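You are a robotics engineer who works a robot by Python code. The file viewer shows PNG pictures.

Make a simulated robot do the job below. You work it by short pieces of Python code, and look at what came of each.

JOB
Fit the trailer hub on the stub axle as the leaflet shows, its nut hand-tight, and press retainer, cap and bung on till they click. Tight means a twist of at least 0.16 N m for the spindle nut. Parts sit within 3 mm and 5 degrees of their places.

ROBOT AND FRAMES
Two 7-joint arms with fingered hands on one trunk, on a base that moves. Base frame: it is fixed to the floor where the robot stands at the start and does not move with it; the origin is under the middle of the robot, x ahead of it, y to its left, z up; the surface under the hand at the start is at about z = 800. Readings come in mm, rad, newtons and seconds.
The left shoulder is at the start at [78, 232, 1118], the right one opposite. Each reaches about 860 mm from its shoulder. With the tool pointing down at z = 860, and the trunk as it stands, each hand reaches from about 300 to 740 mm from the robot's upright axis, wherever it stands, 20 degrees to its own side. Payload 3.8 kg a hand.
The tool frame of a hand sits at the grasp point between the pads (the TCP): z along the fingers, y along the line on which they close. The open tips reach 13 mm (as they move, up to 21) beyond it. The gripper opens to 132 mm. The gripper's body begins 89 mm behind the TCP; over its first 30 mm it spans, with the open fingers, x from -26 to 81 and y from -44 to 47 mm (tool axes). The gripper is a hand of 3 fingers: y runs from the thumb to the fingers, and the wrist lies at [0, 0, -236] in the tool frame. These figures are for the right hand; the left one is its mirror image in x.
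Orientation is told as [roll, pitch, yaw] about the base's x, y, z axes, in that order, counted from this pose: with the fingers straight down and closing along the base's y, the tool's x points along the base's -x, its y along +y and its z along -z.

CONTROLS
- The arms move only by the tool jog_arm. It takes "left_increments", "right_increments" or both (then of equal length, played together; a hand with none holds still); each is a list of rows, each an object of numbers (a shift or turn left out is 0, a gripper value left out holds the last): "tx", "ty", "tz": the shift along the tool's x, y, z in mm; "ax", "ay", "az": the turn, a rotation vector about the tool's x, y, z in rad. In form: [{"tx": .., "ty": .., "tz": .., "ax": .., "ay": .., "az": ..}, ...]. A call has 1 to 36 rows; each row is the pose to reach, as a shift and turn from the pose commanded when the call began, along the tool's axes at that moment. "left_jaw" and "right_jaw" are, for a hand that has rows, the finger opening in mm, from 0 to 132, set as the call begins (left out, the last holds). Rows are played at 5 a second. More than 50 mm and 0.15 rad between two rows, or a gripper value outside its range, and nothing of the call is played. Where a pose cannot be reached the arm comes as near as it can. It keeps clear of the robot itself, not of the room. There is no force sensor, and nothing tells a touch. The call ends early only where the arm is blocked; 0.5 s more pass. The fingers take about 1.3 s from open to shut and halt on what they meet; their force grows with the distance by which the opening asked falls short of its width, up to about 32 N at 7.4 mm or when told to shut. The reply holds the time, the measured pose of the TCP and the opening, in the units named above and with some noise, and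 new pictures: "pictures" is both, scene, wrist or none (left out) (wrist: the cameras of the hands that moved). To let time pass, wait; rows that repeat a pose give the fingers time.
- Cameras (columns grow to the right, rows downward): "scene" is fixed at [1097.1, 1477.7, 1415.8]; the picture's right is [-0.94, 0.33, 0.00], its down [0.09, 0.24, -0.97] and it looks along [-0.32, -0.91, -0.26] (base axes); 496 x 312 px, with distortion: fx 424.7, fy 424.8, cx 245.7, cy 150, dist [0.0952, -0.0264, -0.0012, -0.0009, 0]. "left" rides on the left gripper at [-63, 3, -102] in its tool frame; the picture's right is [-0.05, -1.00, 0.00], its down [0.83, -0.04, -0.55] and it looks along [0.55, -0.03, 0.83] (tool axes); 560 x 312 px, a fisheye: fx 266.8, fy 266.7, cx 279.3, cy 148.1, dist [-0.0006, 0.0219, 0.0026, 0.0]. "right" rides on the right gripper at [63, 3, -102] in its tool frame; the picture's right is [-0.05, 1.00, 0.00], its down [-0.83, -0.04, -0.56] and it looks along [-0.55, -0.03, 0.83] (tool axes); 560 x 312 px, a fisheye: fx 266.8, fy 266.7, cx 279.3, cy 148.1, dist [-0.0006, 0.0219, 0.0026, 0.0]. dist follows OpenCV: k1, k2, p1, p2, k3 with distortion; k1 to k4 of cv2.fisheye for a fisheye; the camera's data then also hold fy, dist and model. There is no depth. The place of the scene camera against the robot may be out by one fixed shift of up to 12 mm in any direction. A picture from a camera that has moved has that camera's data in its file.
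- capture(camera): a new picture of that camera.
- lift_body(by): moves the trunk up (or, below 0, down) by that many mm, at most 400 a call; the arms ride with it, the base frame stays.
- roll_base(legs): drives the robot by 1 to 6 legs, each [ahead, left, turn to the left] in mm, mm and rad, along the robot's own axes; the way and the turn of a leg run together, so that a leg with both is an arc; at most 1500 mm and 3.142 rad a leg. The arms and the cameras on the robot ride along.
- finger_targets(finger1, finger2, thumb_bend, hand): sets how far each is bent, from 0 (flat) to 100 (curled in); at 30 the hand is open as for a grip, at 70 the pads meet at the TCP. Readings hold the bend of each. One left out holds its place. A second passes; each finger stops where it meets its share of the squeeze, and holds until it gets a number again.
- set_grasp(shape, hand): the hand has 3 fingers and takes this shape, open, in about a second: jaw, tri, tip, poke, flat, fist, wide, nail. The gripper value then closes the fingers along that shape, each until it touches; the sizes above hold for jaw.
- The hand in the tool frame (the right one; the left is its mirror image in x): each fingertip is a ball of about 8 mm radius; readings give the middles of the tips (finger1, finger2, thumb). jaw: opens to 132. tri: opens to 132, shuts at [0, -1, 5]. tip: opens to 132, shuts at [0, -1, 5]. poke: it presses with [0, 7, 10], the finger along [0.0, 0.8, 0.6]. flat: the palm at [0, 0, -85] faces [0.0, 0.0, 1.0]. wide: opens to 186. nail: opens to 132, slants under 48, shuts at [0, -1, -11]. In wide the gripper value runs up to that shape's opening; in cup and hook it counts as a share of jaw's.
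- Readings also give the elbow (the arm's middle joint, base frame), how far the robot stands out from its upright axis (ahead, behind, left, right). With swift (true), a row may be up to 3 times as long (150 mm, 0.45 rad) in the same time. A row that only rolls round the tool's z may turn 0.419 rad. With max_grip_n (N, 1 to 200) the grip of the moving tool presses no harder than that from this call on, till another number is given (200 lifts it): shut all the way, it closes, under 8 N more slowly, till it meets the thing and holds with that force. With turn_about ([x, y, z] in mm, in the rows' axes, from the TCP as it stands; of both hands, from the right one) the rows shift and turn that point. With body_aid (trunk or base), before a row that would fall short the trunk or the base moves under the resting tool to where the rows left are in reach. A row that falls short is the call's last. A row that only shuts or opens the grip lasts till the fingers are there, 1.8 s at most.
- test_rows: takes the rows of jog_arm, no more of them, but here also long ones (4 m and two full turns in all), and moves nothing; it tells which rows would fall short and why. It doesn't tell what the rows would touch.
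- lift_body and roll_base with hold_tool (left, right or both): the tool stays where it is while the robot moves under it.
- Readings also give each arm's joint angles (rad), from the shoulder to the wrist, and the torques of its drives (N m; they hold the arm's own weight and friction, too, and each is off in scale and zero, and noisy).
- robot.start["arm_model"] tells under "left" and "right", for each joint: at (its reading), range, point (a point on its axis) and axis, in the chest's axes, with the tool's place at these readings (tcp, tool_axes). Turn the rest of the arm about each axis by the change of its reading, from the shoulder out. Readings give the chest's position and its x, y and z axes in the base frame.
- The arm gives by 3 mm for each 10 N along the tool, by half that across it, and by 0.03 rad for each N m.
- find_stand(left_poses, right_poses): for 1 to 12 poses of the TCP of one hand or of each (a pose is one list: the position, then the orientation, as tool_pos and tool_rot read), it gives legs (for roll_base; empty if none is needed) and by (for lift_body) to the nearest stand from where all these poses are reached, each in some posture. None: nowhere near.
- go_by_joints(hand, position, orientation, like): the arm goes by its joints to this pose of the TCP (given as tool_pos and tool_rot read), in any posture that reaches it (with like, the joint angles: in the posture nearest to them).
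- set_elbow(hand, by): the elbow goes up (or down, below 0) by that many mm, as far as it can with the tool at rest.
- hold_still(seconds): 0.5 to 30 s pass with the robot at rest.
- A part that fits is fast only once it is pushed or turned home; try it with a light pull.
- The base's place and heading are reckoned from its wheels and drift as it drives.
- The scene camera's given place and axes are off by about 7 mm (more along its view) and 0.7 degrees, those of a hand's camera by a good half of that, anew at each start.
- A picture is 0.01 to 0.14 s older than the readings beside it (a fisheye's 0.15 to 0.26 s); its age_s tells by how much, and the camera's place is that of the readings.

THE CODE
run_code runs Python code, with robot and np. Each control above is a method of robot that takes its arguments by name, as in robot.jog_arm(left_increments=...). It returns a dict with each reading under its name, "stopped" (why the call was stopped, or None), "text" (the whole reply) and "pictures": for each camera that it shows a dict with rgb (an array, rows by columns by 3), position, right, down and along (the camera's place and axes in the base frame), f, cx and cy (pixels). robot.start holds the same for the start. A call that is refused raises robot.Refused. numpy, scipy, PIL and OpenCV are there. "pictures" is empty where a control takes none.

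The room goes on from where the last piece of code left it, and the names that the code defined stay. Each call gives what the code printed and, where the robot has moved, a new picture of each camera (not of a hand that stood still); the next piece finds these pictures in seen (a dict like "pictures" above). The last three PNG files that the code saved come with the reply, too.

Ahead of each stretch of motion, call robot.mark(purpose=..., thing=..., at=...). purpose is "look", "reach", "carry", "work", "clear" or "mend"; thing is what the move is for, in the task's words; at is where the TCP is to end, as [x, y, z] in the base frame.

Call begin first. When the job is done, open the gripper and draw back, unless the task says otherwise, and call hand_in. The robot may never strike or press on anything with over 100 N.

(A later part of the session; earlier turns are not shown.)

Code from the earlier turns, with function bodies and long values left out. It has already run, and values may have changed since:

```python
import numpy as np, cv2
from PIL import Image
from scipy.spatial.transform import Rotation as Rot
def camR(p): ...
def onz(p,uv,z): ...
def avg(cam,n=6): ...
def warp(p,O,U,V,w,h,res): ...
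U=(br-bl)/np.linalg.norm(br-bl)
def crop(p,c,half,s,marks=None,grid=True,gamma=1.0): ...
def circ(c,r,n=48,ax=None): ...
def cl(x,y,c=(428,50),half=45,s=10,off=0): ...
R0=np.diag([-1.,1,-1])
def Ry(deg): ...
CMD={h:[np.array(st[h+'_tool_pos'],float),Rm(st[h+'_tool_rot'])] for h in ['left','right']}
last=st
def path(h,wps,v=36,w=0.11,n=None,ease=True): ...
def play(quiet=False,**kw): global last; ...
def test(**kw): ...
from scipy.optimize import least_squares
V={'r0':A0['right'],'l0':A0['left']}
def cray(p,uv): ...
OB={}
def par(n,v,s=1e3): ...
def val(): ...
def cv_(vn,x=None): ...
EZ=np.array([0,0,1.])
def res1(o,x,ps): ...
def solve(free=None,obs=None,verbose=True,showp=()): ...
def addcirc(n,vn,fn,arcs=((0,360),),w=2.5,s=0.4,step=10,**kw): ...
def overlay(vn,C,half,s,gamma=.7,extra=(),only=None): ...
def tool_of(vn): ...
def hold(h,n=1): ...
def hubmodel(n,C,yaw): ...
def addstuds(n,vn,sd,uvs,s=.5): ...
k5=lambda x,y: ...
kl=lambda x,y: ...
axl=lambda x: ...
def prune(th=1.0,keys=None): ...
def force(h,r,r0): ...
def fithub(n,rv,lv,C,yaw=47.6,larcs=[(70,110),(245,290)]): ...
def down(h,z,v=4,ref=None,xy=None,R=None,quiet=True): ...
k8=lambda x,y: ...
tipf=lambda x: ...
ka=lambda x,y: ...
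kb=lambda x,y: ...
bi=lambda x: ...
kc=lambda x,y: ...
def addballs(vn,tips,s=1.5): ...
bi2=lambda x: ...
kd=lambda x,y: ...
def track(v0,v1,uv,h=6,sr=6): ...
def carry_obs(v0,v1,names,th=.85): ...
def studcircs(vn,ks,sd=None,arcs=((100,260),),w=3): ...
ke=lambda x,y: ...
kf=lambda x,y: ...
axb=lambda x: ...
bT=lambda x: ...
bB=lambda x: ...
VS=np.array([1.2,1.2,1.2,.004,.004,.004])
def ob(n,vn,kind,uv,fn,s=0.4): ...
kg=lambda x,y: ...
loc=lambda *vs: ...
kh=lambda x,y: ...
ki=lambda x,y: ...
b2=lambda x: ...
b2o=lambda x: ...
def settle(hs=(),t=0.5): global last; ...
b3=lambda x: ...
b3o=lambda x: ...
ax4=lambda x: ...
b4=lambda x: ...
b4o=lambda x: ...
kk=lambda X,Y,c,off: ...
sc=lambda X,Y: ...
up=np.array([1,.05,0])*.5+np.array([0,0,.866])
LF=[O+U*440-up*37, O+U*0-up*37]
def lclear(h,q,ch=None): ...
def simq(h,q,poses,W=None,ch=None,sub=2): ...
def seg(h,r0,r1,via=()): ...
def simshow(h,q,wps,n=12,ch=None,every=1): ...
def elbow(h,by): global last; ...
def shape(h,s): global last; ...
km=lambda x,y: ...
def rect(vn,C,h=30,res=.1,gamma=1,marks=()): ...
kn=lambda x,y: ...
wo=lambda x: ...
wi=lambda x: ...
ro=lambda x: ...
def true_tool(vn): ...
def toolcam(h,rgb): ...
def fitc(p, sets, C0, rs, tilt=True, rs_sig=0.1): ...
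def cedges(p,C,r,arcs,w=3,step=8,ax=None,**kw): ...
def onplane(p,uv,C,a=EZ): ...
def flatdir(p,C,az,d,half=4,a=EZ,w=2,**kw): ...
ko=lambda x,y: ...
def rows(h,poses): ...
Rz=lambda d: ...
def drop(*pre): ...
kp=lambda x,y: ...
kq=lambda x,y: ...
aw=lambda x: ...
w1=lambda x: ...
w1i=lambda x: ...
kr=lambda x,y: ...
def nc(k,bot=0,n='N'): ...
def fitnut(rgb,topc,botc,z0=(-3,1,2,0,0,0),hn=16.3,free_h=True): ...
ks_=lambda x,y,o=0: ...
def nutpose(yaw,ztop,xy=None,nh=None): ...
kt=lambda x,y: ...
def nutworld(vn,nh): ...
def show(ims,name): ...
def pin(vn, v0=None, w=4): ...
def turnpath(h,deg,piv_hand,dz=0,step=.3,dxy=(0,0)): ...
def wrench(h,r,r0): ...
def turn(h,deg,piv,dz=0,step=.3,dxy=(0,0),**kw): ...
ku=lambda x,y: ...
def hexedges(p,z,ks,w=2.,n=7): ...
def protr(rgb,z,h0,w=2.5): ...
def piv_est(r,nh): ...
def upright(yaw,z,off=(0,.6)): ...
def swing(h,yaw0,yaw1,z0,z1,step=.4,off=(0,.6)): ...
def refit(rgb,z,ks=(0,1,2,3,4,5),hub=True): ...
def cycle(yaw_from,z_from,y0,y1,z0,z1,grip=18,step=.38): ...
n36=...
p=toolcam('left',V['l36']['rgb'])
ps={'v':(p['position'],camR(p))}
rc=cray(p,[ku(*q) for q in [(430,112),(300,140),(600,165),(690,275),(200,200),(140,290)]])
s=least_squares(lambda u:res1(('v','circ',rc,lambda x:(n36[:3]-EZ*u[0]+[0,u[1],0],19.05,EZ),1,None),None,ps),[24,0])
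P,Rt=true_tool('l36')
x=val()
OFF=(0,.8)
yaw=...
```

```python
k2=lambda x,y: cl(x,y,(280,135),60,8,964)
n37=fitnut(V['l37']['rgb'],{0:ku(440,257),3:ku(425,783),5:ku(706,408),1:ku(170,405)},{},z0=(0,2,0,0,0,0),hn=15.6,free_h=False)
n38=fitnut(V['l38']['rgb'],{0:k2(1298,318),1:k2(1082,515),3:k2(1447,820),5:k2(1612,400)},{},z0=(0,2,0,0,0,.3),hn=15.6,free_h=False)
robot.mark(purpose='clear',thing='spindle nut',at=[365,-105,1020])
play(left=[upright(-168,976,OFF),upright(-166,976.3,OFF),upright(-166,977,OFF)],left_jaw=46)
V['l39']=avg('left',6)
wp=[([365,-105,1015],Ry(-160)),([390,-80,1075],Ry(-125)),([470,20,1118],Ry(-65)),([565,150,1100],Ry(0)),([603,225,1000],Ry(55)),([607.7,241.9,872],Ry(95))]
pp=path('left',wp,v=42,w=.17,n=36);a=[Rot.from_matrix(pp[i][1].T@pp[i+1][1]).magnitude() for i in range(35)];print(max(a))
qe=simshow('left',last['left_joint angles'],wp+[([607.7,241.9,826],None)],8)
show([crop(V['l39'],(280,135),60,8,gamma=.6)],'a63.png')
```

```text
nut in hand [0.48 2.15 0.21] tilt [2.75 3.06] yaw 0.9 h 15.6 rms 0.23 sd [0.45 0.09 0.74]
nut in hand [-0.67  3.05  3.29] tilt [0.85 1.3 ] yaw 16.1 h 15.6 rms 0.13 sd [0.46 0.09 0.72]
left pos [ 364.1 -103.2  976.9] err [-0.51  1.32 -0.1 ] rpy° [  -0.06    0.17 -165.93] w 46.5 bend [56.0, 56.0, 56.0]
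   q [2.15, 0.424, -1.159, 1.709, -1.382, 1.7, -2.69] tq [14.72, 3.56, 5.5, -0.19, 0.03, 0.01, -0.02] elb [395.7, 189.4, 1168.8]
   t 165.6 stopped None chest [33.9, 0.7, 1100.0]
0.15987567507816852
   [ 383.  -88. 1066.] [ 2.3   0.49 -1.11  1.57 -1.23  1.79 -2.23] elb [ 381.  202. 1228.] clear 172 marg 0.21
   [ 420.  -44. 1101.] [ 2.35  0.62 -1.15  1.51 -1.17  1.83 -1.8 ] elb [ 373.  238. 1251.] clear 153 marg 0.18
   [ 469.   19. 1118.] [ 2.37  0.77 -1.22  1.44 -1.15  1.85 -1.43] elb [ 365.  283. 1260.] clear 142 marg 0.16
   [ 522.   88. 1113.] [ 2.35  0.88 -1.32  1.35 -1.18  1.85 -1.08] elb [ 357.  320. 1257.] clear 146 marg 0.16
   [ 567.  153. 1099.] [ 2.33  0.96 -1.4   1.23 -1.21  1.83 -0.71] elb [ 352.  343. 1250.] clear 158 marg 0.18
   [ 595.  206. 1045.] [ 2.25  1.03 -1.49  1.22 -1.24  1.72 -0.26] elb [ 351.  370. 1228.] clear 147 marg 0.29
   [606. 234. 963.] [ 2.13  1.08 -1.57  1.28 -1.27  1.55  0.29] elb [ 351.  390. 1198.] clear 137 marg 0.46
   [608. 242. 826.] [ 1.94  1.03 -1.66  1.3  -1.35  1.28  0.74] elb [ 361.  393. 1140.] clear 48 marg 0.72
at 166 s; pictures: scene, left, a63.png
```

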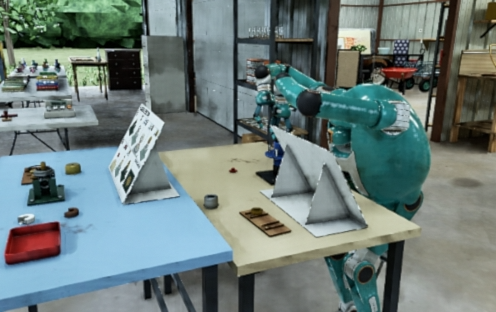

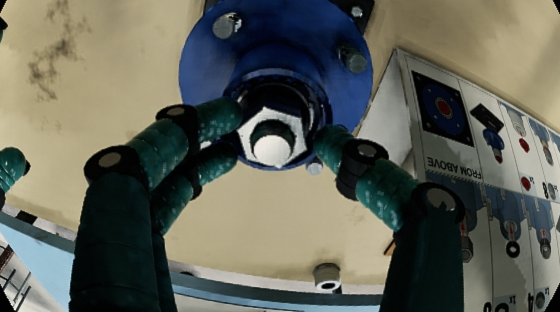

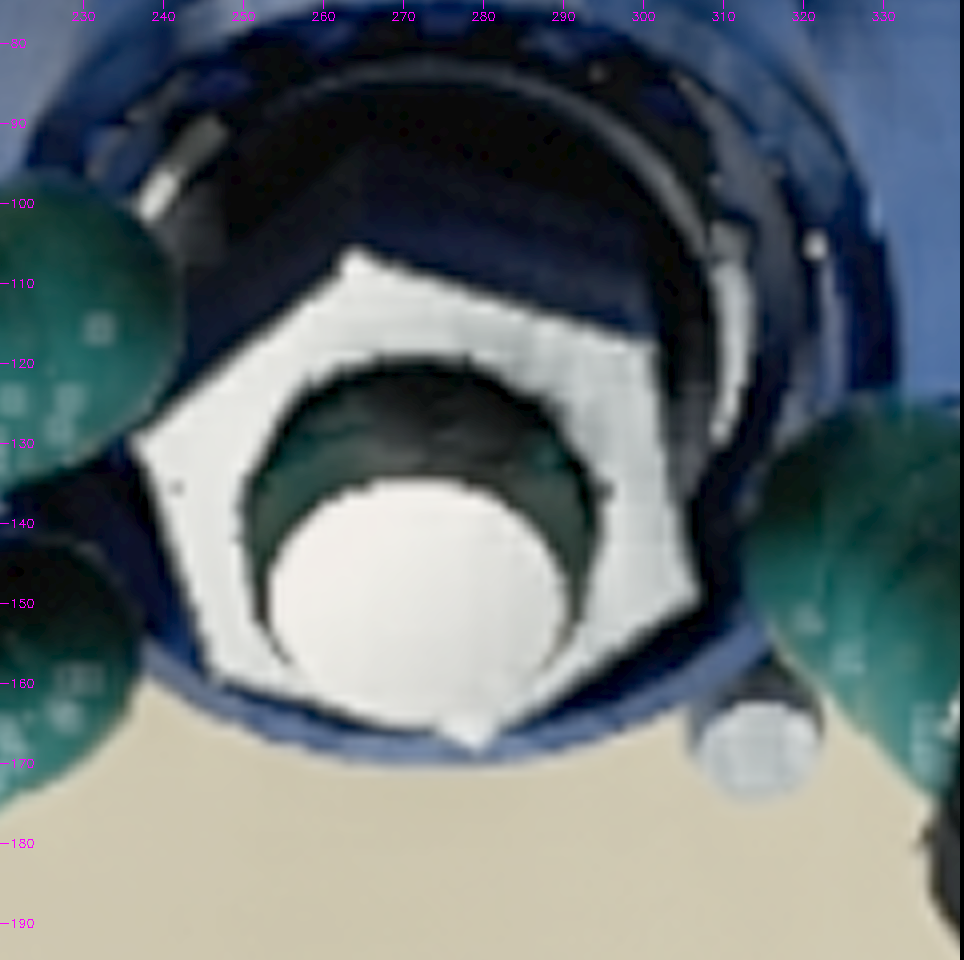

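```python
wp=[([365,-105,1000],Ry(-140)),([366,-104,1030],Ry(-50)),([375,-95,1062],Ry(40)),([400,-65,1092],Ry(95)),([475,25,1120],Ry(110)),([565,150,1100],Ry(105)),([603,225,1000],Ry(100)),([607.7,241.9,872],Ry(95))]
sv=path('left',wp,v=42,w=.33);print(len(sv),max(Rot.from_matrix(sv[i][1].T@sv[i+1][1]).magnitude() for i in range(len(sv)-1)),max(np.linalg.norm(sv[i][0]-sv[i+1][0]) for i in range(len(sv)-1)))
qe=simshow('left',last['left_joint angles'],wp+[([607.7,241.9,826],None)],8);r=test(left=sv)
```

```text
34 0.3221968592951697 46.920292042058435
   [ 365. -105. 1009.] [ 2.24  0.44 -1.18  1.66 -1.29  1.69 -1.93] elb [ 388.  190. 1202.] clear 156 marg 0.32
   [ 366. -104. 1022.] [ 2.32  0.47 -1.23  1.64 -1.22  1.64 -1.17] elb [ 380.  192. 1227.] clear 175 marg 0.36
   [ 367. -103. 1037.] [ 2.41  0.5  -1.31  1.63 -1.14  1.59 -0.42] elb [ 370.  195. 1254.] clear 179 marg 0.41
   [ 371.  -99. 1052.] [ 2.5   0.53 -1.41  1.6  -1.04  1.54  0.3 ] elb [ 355.  200. 1283.] clear 179 marg 0.46
   [ 380.  -89. 1071.] [ 2.61  0.57 -1.52  1.57 -0.92  1.49  0.99] elb [ 336.  207. 1312.] clear 177 marg 0.35
   [ 433.  -26. 1109.] [ 2.69  0.72 -1.67  1.5  -0.84  1.54  1.48] elb [ 319.  250. 1334.] clear 148 marg 0.28
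   [ 583.  183. 1076.] [ 2.47  0.99 -1.79  1.21 -1.03  1.63  0.9 ] elb [ 335.  347. 1278.] clear 154 marg 0.37
   [608. 242. 826.] [ 2.06  1.01 -1.88  1.3  -1.21  1.18  0.7 ] elb [ 364.  381. 1166.] clear 64 marg 0.69
every row is in reach
left fingertips at the last pose, as now bent (base frame): [[574.0, 252.0, 867.0], [578.0, 228.0, 867.0], [638.0, 245.0, 869.0]]
at 166 s; pictures: scene
```

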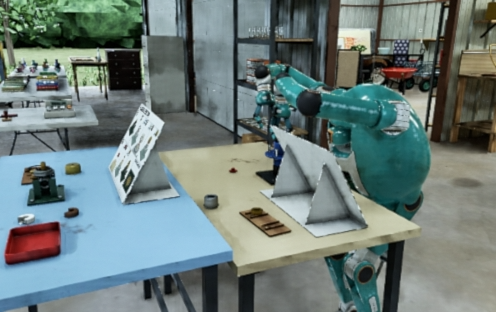

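```python
robot.mark(purpose='reach',thing='retainer',at=[607.7,241.9,828])
try: play(left=sv,left_jaw=56,quiet=True)
except robot.Refused as e: print('refused',e)
settle(['left']);print(lclear('left',np.array(last['left_joint angles'])))
V['l40']=avg('left',10);V['r37']=avg('right',6);x=val()
show([overlay('l40',x['RT'],45,9,.7,[circ(x['RT'],18.46)]),rect('l40',x['RT'],24,.08,.6),crop(V['r37'],(277,195),35,8,gamma=.7)],'a64.png')
```

```text
refused row 4 steps farther than a row can; nothing moved
left pos [ 363.7 -103.2  976.8] err [-0.91  1.32 -0.2 ] rpy° [  -0.06    0.17 -165.99] w 45.6 bend [56.0, 56.0, 56.0]
   q [2.149, 0.424, -1.159, 1.709, -1.382, 1.7, -2.69] tq [14.6, 3.43, 5.53, -0.21, -0.05, 0.01, 0.0] elb [395.7, 189.4, 1168.8]
   t 166.1 stopped None chest [33.8, 0.7, 1100.0]
125.70116480949847
at 166 s; pictures: scene, a64.png
```

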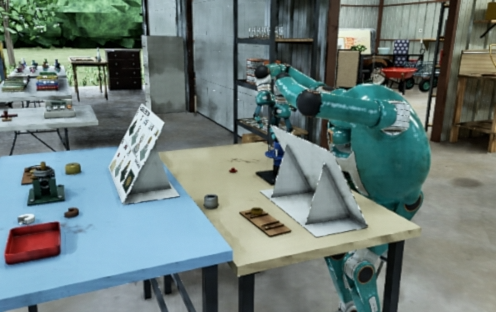

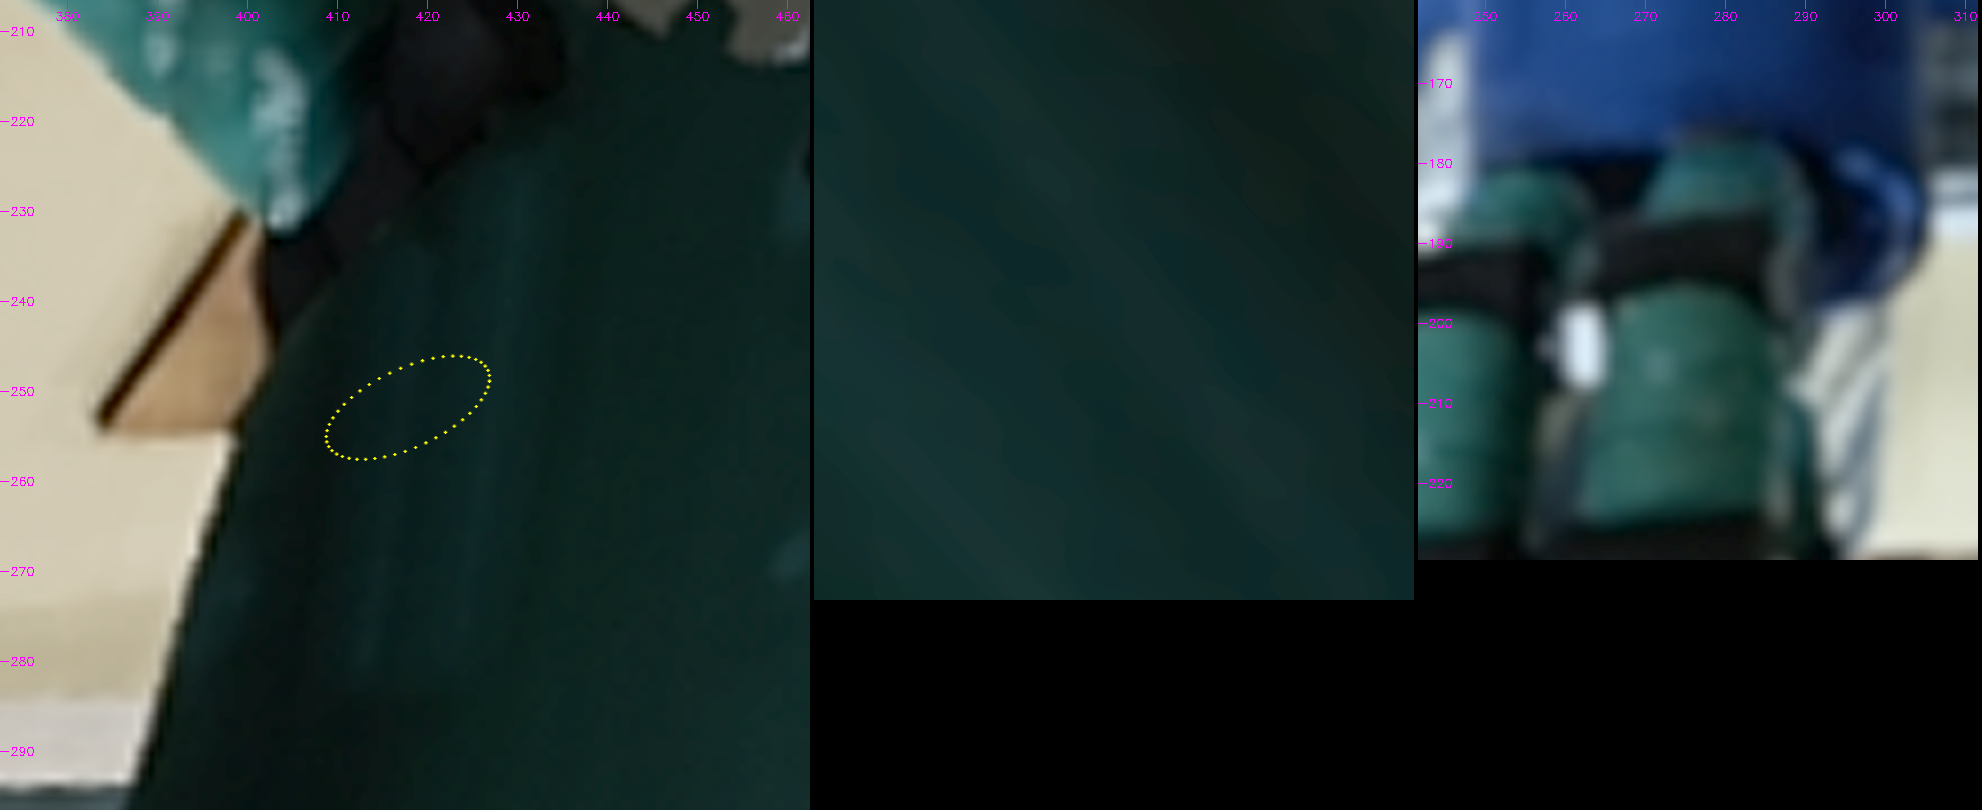

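```python
play(left=sv,left_jaw=56,swift=True,quiet=True)
settle(['left']);print(lclear('left',np.array(last['left_joint angles'])))
V['l40']=avg('left',10);V['r37']=avg('right',6);x=val()
show([overlay('l40',x['RT'],45,9,.7,[circ(x['RT'],18.46)]),rect('l40',x['RT'],24,.08,.6),crop(V['r37'],(277,195),35,8,gamma=.7)],'a64.png')
```

```text
left pos [607.6 242.  872.2] err [-0.1  0.1  0.2] rpy° [ 0.17  0.06 95.11] w 55.0 bend [53.0, 53.0, 53.0]
   q [2.112, 1.035, -1.848, 1.302, -1.187, 1.267, 0.696] tq [16.98, 3.43, 4.41, -1.6, -0.01, 0.05, 0.0] elb [358.8, 382.6, 1186.6]
   t 173.7 stopped None chest [32.9, -0.3, 1104.9]
95.3085762140329
at 174 s; pictures: scene, left, a64.png
```

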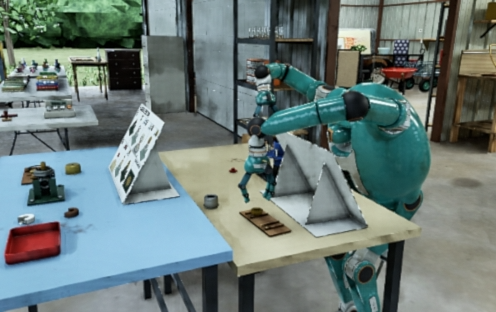

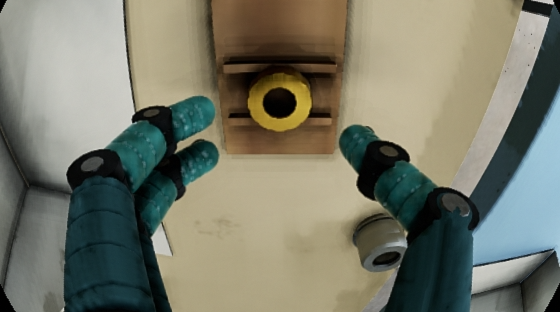

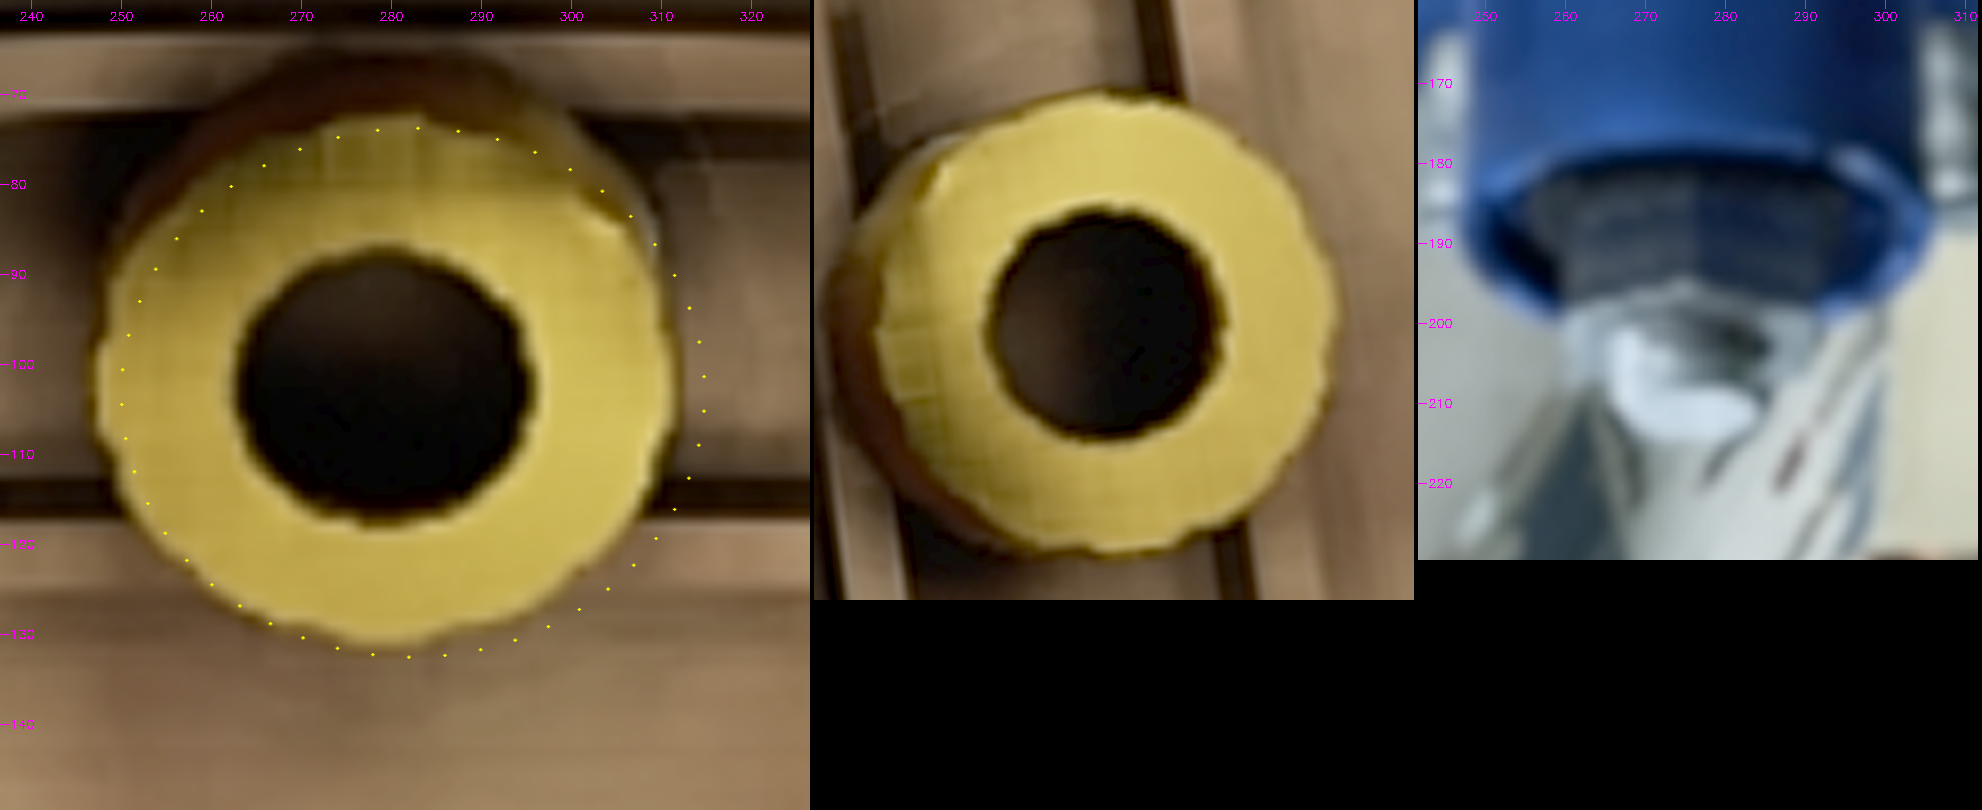

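```python
import inspect
print(CMD['left'][0], CMD['right'][0])
print(list(V.keys()))
print(val().keys())
```

```text
[607.7 241.9 872. ] [ 365. -240. 1005.]
['r0', 'l0', 'r1', 'l1', 'r2', 'r3', 'r4', 'r5', 'l2', 'r6', 'l3', 'r7', 'r8', 'l4', 'r9', 'l5', 'r10', 'l6', 'r11', 'r12', 'r13', 'r14', 'r15', 'r16', 'r17', 'l7', 'r18', 'l8', 'r19', 'l9', 'r20', 'l10', 's0', 'l11', 'r21', 'l12', 's1', 'l13', 'l14', 'l15', 'l16', 'v', 'l17', 'r22', 'l18', 'r23', 'l19', 'r24', 'l20', 'r25', 'l21', 'r26', 'l22', 'l23', 'l24', 'l25', 'r27', 'l26', 'r28', 'l27', 'r29', 'l28', 'r30', 'l29', 'r31', 'l30', 'l31', 'r32', 'l32', 'r33', 'l33', 'l34', 'r34', 'l35', 'r35', 'l36', 'r36', 'l37', 'l38', 'l39', 'l40', 'r37']
dict_keys(['he_r', 'he_l', 'he_s', 'tip', 'v_l0', 'v_r0', 'b_fr', 'b_nr', 'b_nl', 'hub', 'hubyaw', 'rs', 'zs', 'rb', 'rf', 'zf', 'v_r1', 'zt', 't1', 't2', 't3', 't4', 'v_r2', 'b_fl', 'h5', 'h5t', 'h5y', 'v_r5', 'v_l2', 'rsp', 'rth', 'rtip', 'v_r8', 'v_l4', 'hs', 'hst', 'hsy', 'v_r10', 'v_l6', 'v_r11', 'rball', 'fo0r1', 'fo1r1', 'fo2r1', 'fo0r11', 'fo1r11', 'fo2r11', 'fo0r10', 'fo1r10', 'fo2r10', 'fo0l0', 'fo1l0', 'fo2l0', 'rst', 'rbi', 'rbo', 'v_r19', 'v_r20', 'bung', 'cap', 'W', 'rwo', 'rwi', 'RT', 'rro', 'v_l12', 'v_l11', 'N', 'v_l13', 'v_l17', 'v_r22', 'w1', 'w1t', 'Ny', 'Rn', 'hn', 'v_l22', 'v_l21', 'v_l25', 'v_r27', 'v_l26', 'v_l36'])
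at 174 s; pictures: none, as the robot has not moved
```

```python
V['l41']=avg('left',8); V['s2']=avg('scene',4)
Image.fromarray(cv2.resize(V['l41']['rgb'],None,fx=2.5,fy=2.5,interpolation=cv2.INTER_CUBIC)).save('a.png')
Image.fromarray(cv2.resize(V['s2']['rgb'],None,fx=3,fy=3,interpolation=cv2.INTER_CUBIC)).save('b.png')
import os;print(os.listdir('.'))
print({k:o[:2] for k,o in OB.items() if k.startswith('ro') or 'ret' in k})
```

```text
['a35.png', 'a26.png', 'a25.png', 'a41.png', 'a15.png', 'a17.png', 'now.json', 'a5.png', 'a61.png', '.link', 'a32.png', 'r.png', 'a38.png', 'a11.png', 'a22.png', 'a3.png', 'a2.png', 'a28.png', 'a9.png', '.new', 'a12.png', 'a46.png', 'a56.png', 'b11.png', 'a.png', 'a57.png', 'a48.png', 'a60.png', '.mark', 'a53.png', 'a20.png', 'a7.png', 's.png', 'a64.png', 'a14.png', 'a31.png', 'a6.png', 'a33.png', 'a19.png', 'a52.png', 'a43.png', '.shown', 'a58.png', 'a16.png', 'a10.png', 'l.png', 'a50.png', 'b36.png', 'a18.png', 'a42.png', 'b2.png', 'a24.png', 'a49.png', 'a4.png', 'a54.png', 'a36.png', 'a51.png', 'a21.png', 'a23.png', 'a8.png', 'a40.png', 'a29.png', 'printed.txt', 'a34.png', 'a45.png', 'a27.png', 'a59.png', 'pics', 'a63.png', 'a30.png', 'a39.png', 'a44.png', 'a37.png', 'a55.png', 'c11.png', 'a62.png', 'a47.png', 'a13.png', 'b.png']
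{'ro@l12': ('l12', 'circ'), 'ro@l11': ('l11', 'circ'), 'ret@s0': ('s0', 'pt'), 'ret@r10': ('r10', 'pt'), 'ro@l13': ('l13', 'circ')}
at 174 s; pictures: a.png, b.png
```

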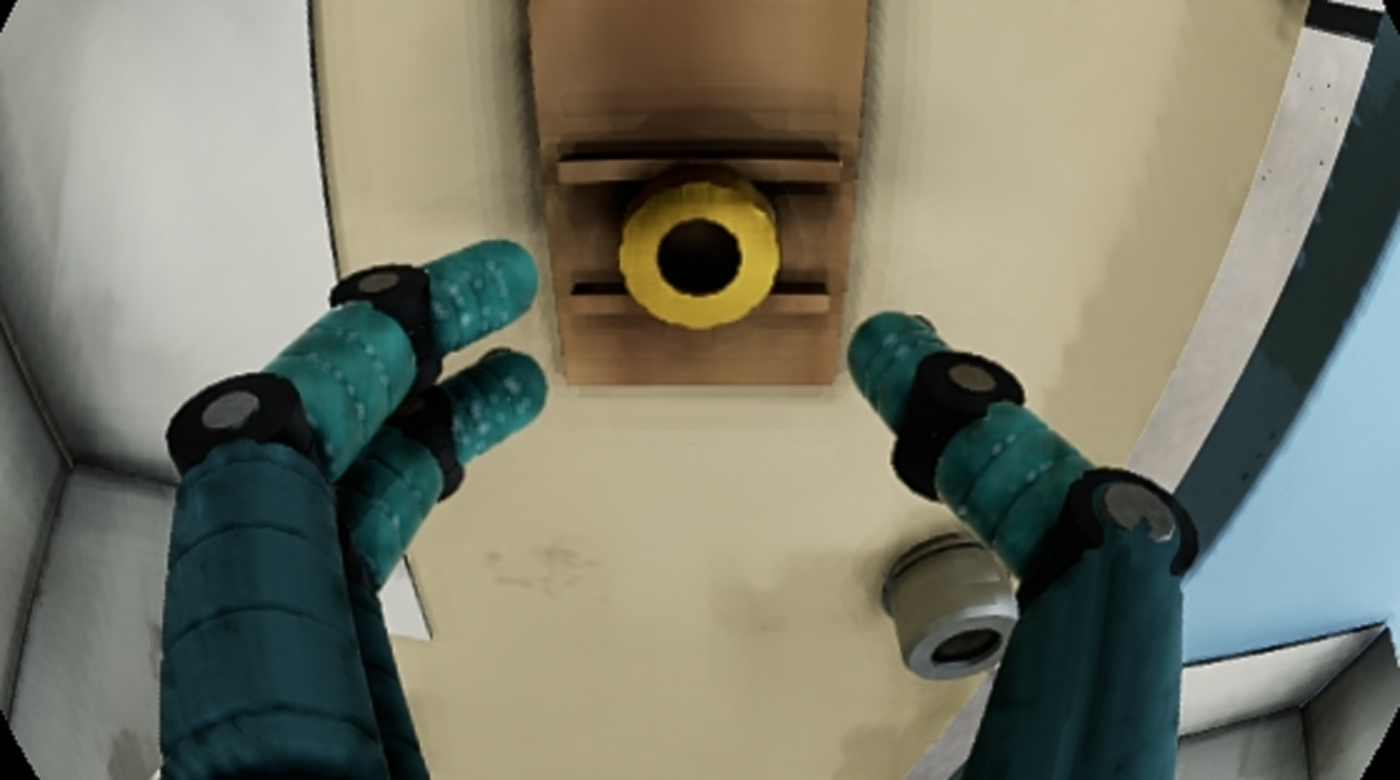

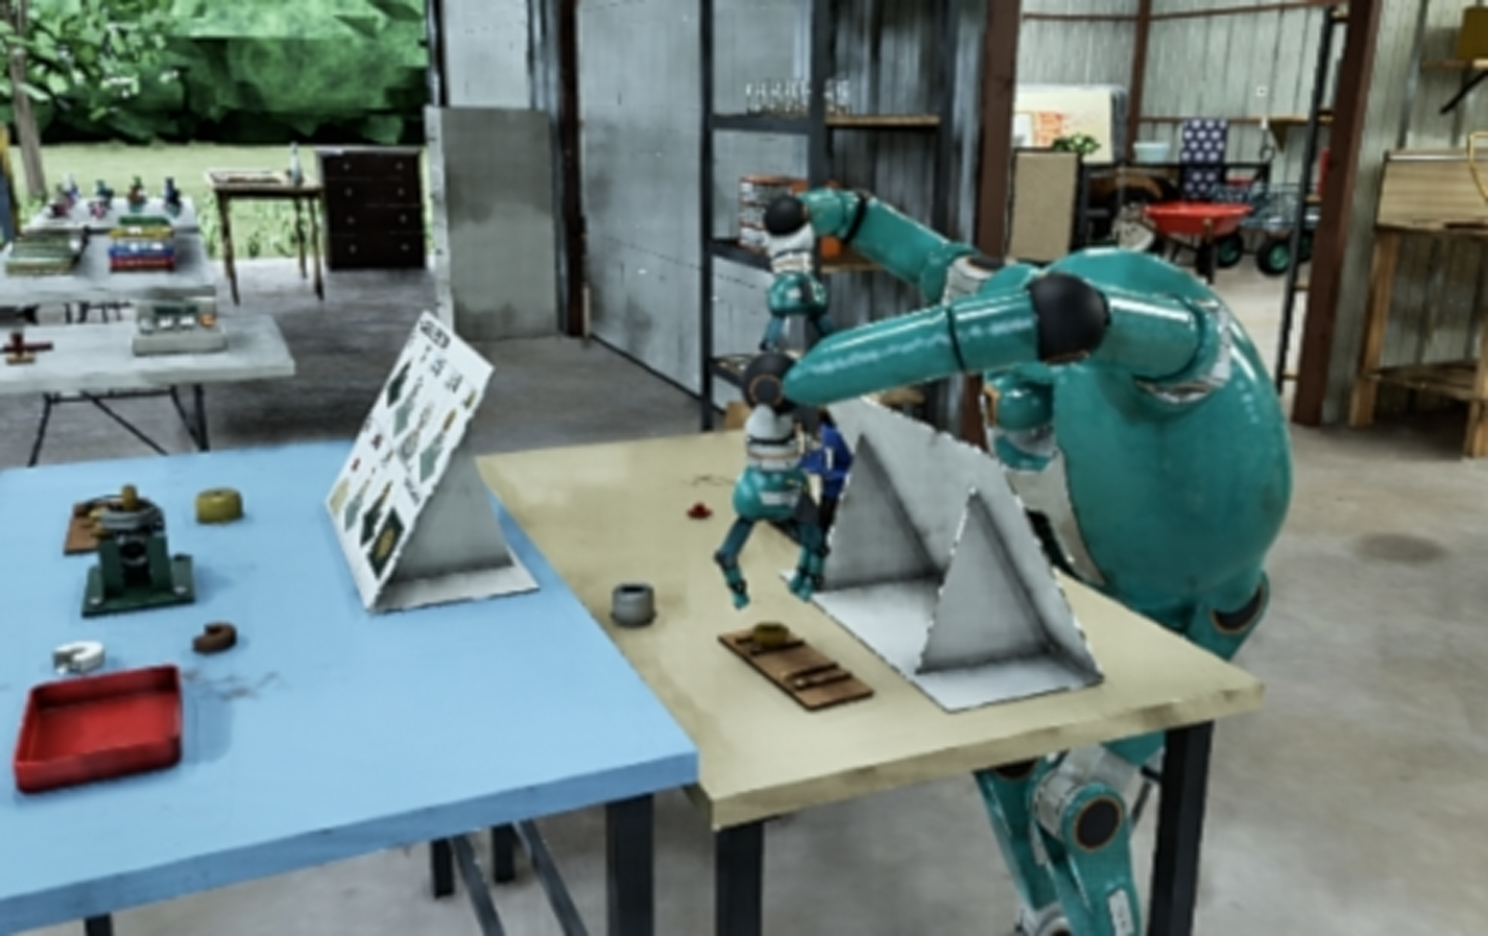

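```python
x=val();print(x['RT'],x['rro'],x['cap'],x['bung'],x['zt'])
print(OB['ro@l13'][3](x))
par('v_l41',np.zeros(6),VS.copy())
E=addcirc('ro','l41',OB['ro@l13'][3],[(100,260)],w=5)
solve(['RT','rro','v_l41','v_l13','v_l12','v_l11'],loc('l41','l13','l12','l11'),True,['RT','rro','v_l41'])
E=addcirc('ro','l41',OB['ro@l13'][3],[(0,360)],w=2)
solve(['RT','rro','v_l41','v_l13','v_l12','v_l11'],loc('l41','l13','l12','l11'),True,['RT','rro','v_l41'])
x=val()
show([overlay('l41',x['RT'],45,10,.6),rect('l41',x['RT'],28,.07,.5)],'a.png')
print(true_tool('l41')[0],tool_of('l41')[0])
```

```text
[608.38 242.58 830.28] 18.45317010133297 [730.53 106.88 842.68] [ 532.74 -238.72  809.3 ] 802.3002311975577
(array([608.38, 242.58, 830.28]), np.float64(18.45317010133297))
rms {'wo@l12': 0.18, 'wo@l11': 0.3, 'ro@l12': 0.5, 'ro@l11': 0.15, 'N@l11': 0.12, 'N@l12': 1.06, 'cap@l12': 0.03, 'wo@l13': 0.45, 'ro@l13': 0.45, 'ro@l41': 0.33}
RT [608.35 242.54 830.13] +- [0.15 0.29 0.38]
rro [18.43] +- [0.1]
v_l41 [ 1.39  1.   -0.5  -1.51  2.4   0.45] +- [0.58 0.59 1.1  3.54 3.56 3.98]
rms {'wo@l12': 0.18, 'wo@l11': 0.3, 'ro@l12': 0.51, 'ro@l11': 0.16, 'N@l11': 0.12, 'N@l12': 1.05, 'cap@l12': 0.03, 'wo@l13': 0.45, 'ro@l13': 0.45, 'ro@l41': 0.53}
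RT [608.35 242.51 830.14] +- [0.15 0.29 0.38]
rro [18.39] +- [0.09]
v_l41 [ 1.39  0.85 -1.42 -1.75  2.4   0.43] +- [0.57 0.59 0.79 3.53 3.56 3.98]
[608.15 242.25 871.9 ] [606.48 242.1  870.15]
at 174 s; pictures: a.png
```

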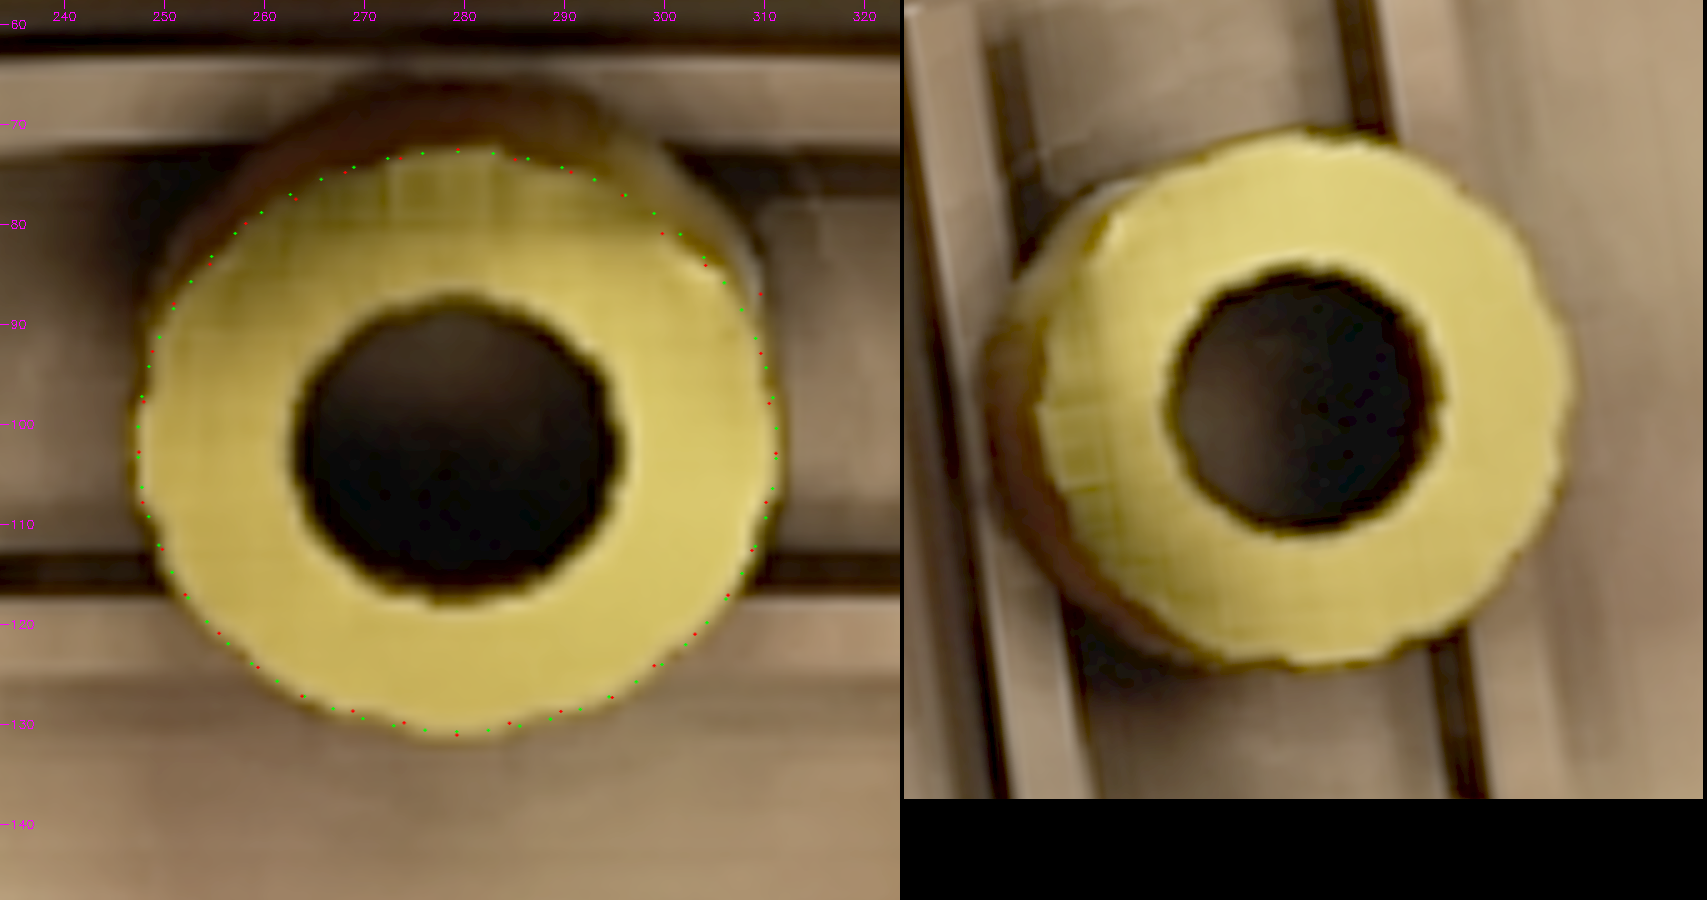

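View /tmp

```text
4.0K	/tmp
```

```python
print(LF,U,up)
nrm=np.cross(U,up)
best=[]
for k,p in V.items():
    if k[0] not in 'lr': continue
    c=LF[0]-U*220-up*150
    d=c-p['position'];dist=np.linalg.norm(d)
    best.append((k,round(dist),round(float(d@nrm/dist),2),round(float(d@p['along']/dist),2)))
print([b for b in best if b[3]>.5])
```

```text
[array([ 473.22,   27.11, 1066.4 ]), array([ 451.3 ,  466.56, 1066.4 ])] [ 0.05 -1.    0.  ] [0.5  0.03 0.87]
[('r0', 621, -0.56, 0.65), ('l0', 347, -0.39, 0.8), ('r1', 828, -0.28, 0.52), ('l1', 347, -0.39, 0.8), ('r2', 837, -0.18, 0.63), ('r3', 832, -0.15, 0.58), ('r4', 832, -0.17, 0.62), ('r5', 481, -0.33, 0.91), ('l2', 347, -0.39, 0.8), ('r6', 460, -0.31, 0.87), ('l3', 347, -0.39, 0.8), ('r7', 447, -0.28, 0.84), ('r8', 429, -0.23, 0.77), ('l4', 347, -0.39, 0.8), ('r9', 424, -0.22, 0.75), ('l5', 346, -0.39, 0.8), ('r10', 452, -0.29, 0.85), ('l6', 347, -0.39, 0.8), ('r17', 447, -0.28, 0.84), ('l7', 347, -0.39, 0.8), ('r18', 433, -0.26, 0.8), ('l8', 347, -0.39, 0.8), ('r19', 433, -0.25, 0.8), ('l9', 347, -0.39, 0.8), ('r20', 433, -0.24, 0.79), ('l10', 347, -0.39, 0.8), ('l11', 362, 0.27, 0.97), ('r21', 594, -0.19, 0.92), ('l17', 431, -0.32, 0.78), ('r22', 595, -0.19, 0.92), ('l18', 428, -0.31, 0.76), ('r23', 595, -0.19, 0.92), ('l19', 426, -0.3, 0.75), ('r24', 595, -0.19, 0.92), ('l20', 423, -0.29, 0.73), ('r25', 595, -0.19, 0.92), ('l21', 437, -0.33, 0.79), ('r26', 595, -0.19, 0.92), ('r27', 595, -0.19, 0.92), ('r28', 595, -0.19, 0.92), ('r29', 594, -0.19, 0.92), ('r30', 595, -0.19, 0.92), ('l29', 412, -0.38, 0.64), ('r31', 595, -0.19, 0.92), ('l30', 415, -0.37, 0.65), ('r32', 595, -0.19, 0.92), ('l32', 423, -0.36, 0.7), ('r33', 595, -0.19, 0.92), ('l33', 422, -0.35, 0.7), ('l34', 421, -0.35, 0.7), ('r34', 595, -0.19, 0.92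), ('l35', 426, -0.36, 0.7), ('r35', 595, -0.19, 0.92), ('l36', 421, -0.36, 0.7), ('r36', 594, -0.19, 0.92), ('l37', 410, -0.37, 0.63), ('l38', 398, -0.41, 0.54), ('l39', 400, -0.4, 0.56), ('r37', 594, -0.19, 0.92)]
at 174 s; pictures: none, as the robot has not moved
```

```python
ims=[warp(cv_(k),LF[1]+up*5-U*5,U,-up,450,315,.3).astype(float) for k in ['l0','l2','l4','l6']]
Image.fromarray(np.mean(ims,0).astype(np.uint8)).save('a.png')
ims=[warp(cv_(k),LF[1]+up*5-U*5,U,-up,450,315,.3).astype(float) for k in ['l17']]
Image.fromarray(np.mean(ims,0).astype(np.uint8)).save('b.png')
```

```text
at 174 s; pictures: a.png, b.png
```

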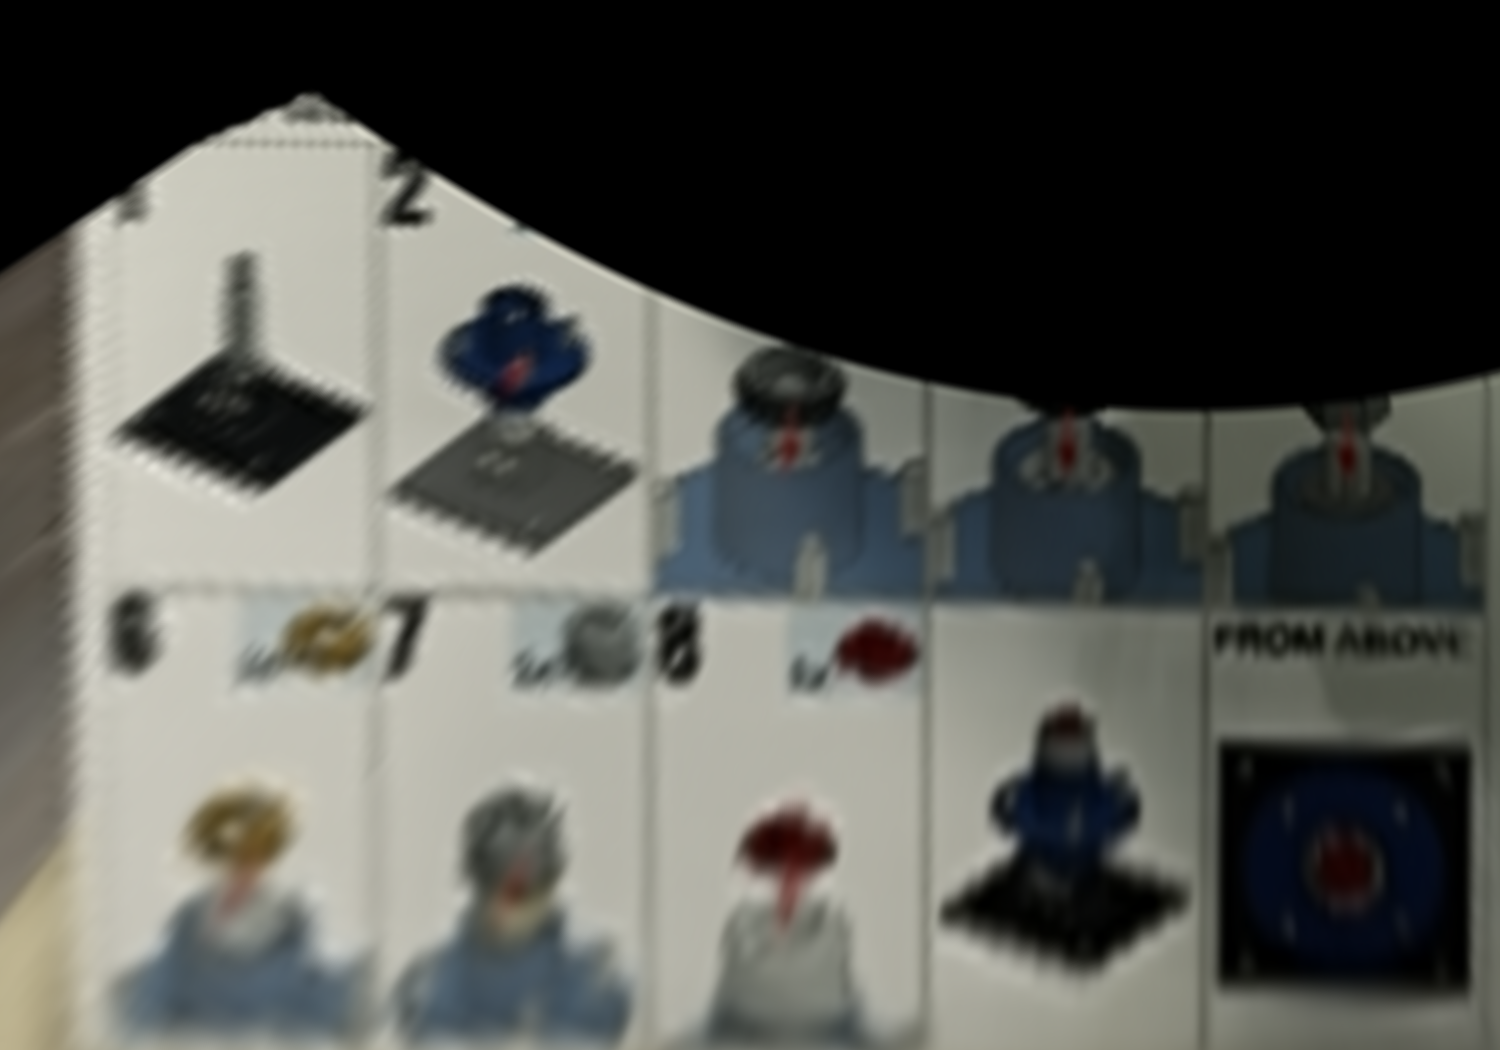

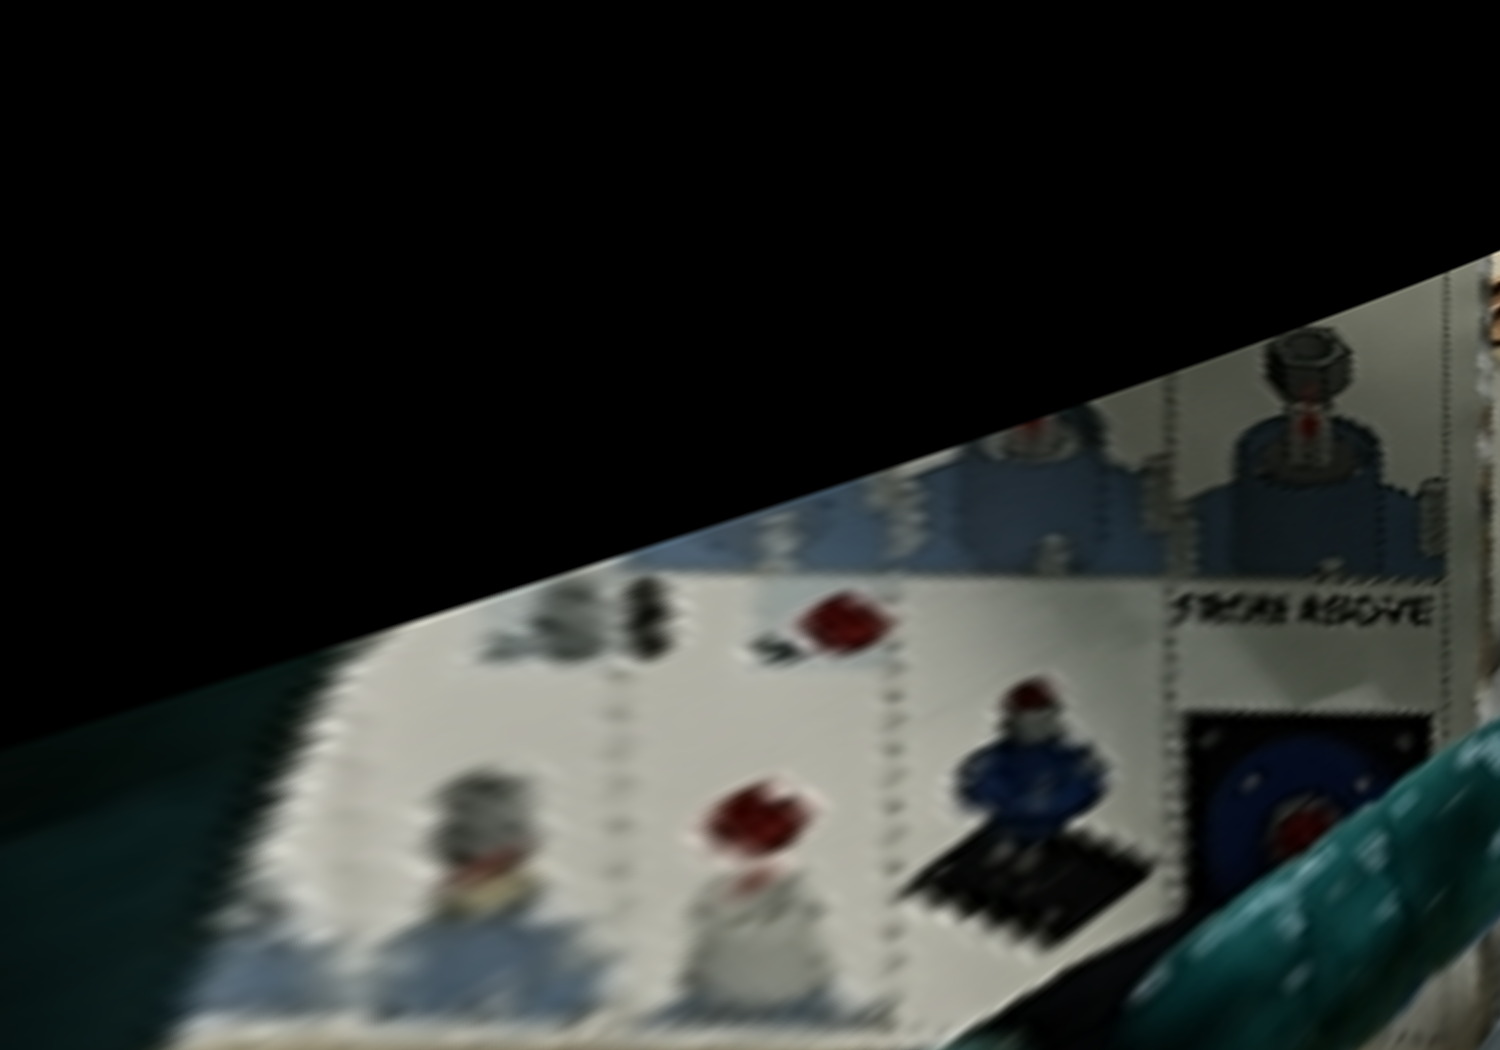

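```python
print(last['text'])
p=cv_('l41')
for z in [814,816,818]:
    print(z,[onz(p,np.array(u),z) for u in [(224,63.5),(336,64.5),(229,118),(331,118.5),(279,66.3)]])
```

```text
clock: 173.7
left_tool_pos: [607.6, 242.0, 872.2]
left_tool_rot: [0.003, 0.001, 1.66]
left_width: 55.0
left_shape: jaw
left_bend: [53.0, 53.0, 53.0]
left_fingertips: [[-12.0, 36.6, 5.1], [11.1, 36.2, 5.2], [-0.3, -36.8, 3.7]]
left_joint angles: [2.112, 1.035, -1.848, 1.302, -1.187, 1.267, 0.696]
left_joint torques: [16.98, 3.43, 4.41, -1.6, -0.01, 0.05, 0.0]
left_elbow: [358.8, 382.6, 1186.6]
right_tool_pos: [365.6, -241.4, 1005.8]
right_tool_rot: [-0.015, -0.348, 1.621]
right_width: 52.0
right_shape: jaw
right_bend: [55.0, 54.0, 54.0]
right_fingertips: [[11.9, 34.0, 5.3], [-12.5, 34.0, 5.2], [-1.0, -35.3, 3.9]]
right_joint angles: [1.965, 1.834, -1.253, 2.251, -0.962, 1.335, 0.817]
right_joint torques: [7.61, 2.27, 5.32, -2.02, 0.18, -0.18, -0.03]
right_elbow: [156.7, -534.6, 1206.9]
trunk travel left (down, up): [-400.0, 82.0]
robot x, y, heading: [-1.5, 0.0, 0.004]
stands out: [680.0, 280.0, 462.0, 609.0]
chest position: [32.9, -0.3, 1104.9]
chest axes: [[0.9165, 0.0, -0.3999], [0.0, 1.0, 0.0], [0.3999, 0.0, 0.9165]]
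814 [array([572.4 , 257.39, 814.  ]), array([639.76, 266.43, 814.  ]), array([577.71, 220.1 , 814.  ]), array([645.14, 229.4 , 814.  ]), array([605.76, 259.61, 814.  ])]
816 [array([572.74, 258.  , 816.  ]), array([639.25, 266.92, 816.  ]), array([577.99, 221.19, 816.  ]), array([644.56, 230.37, 816.  ]), array([605.68, 260.2 , 816.  ])]
818 [array([573.09, 258.62, 818.  ]), array([638.73, 267.42, 818.  ]), array([578.27, 222.28, 818.  ]), array([643.98, 231.34, 818.  ]), array([605.6 , 260.78, 818.  ])]
at 174 s; pictures: none, as the robot has not moved
```

```python
robot.mark(purpose='reach',thing='retainer',at=[607.8,242,828.7])
r0=last
r=play(left=path('left',[((607.8,242.0,828.8),None)],v=14),left_jaw=48)
print(force('left',r,r0))
r=settle(['left']);r1=r
V['l42']=avg('left',4)
show([crop(V['l42'],(280,170),100,5,gamma=.7)],'a.png')
```

```text
left pos [608.1 242.4 828.7] err [ 0.3  0.4 -0.1] rpy° [ 0.29  0.06 95.11] w 47.9 bend [56.0, 55.0, 56.0]
   q [2.063, 1.004, -1.887, 1.286, -1.194, 1.187, 0.693] tq [15.35, 2.45, 3.68, -1.6, -0.02, 0.01, -0.07] elb [364.4, 376.2, 1165.3]
   t 175.0 stopped None chest [33.9, -0.2, 1101.3]
[-0.26  0.1   3.17]
left pos [608.1 242.4 829.1] err [0.3 0.4 0.3] rpy° [ 0.46 -0.06 95.05] w 47.6 bend [55.0, 55.0, 56.0]
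   q [2.063, 1.004, -1.885, 1.285, -1.192, 1.19, 0.691] tq [15.11, 2.44, 3.21, -1.4, -0.07, -0.08, -0.03] elb [363.6, 377.6, 1171.3]
   t 175.5 stopped None chest [34.0, -0.2, 1101.3]
at 175 s; pictures: scene, left, a.png
```

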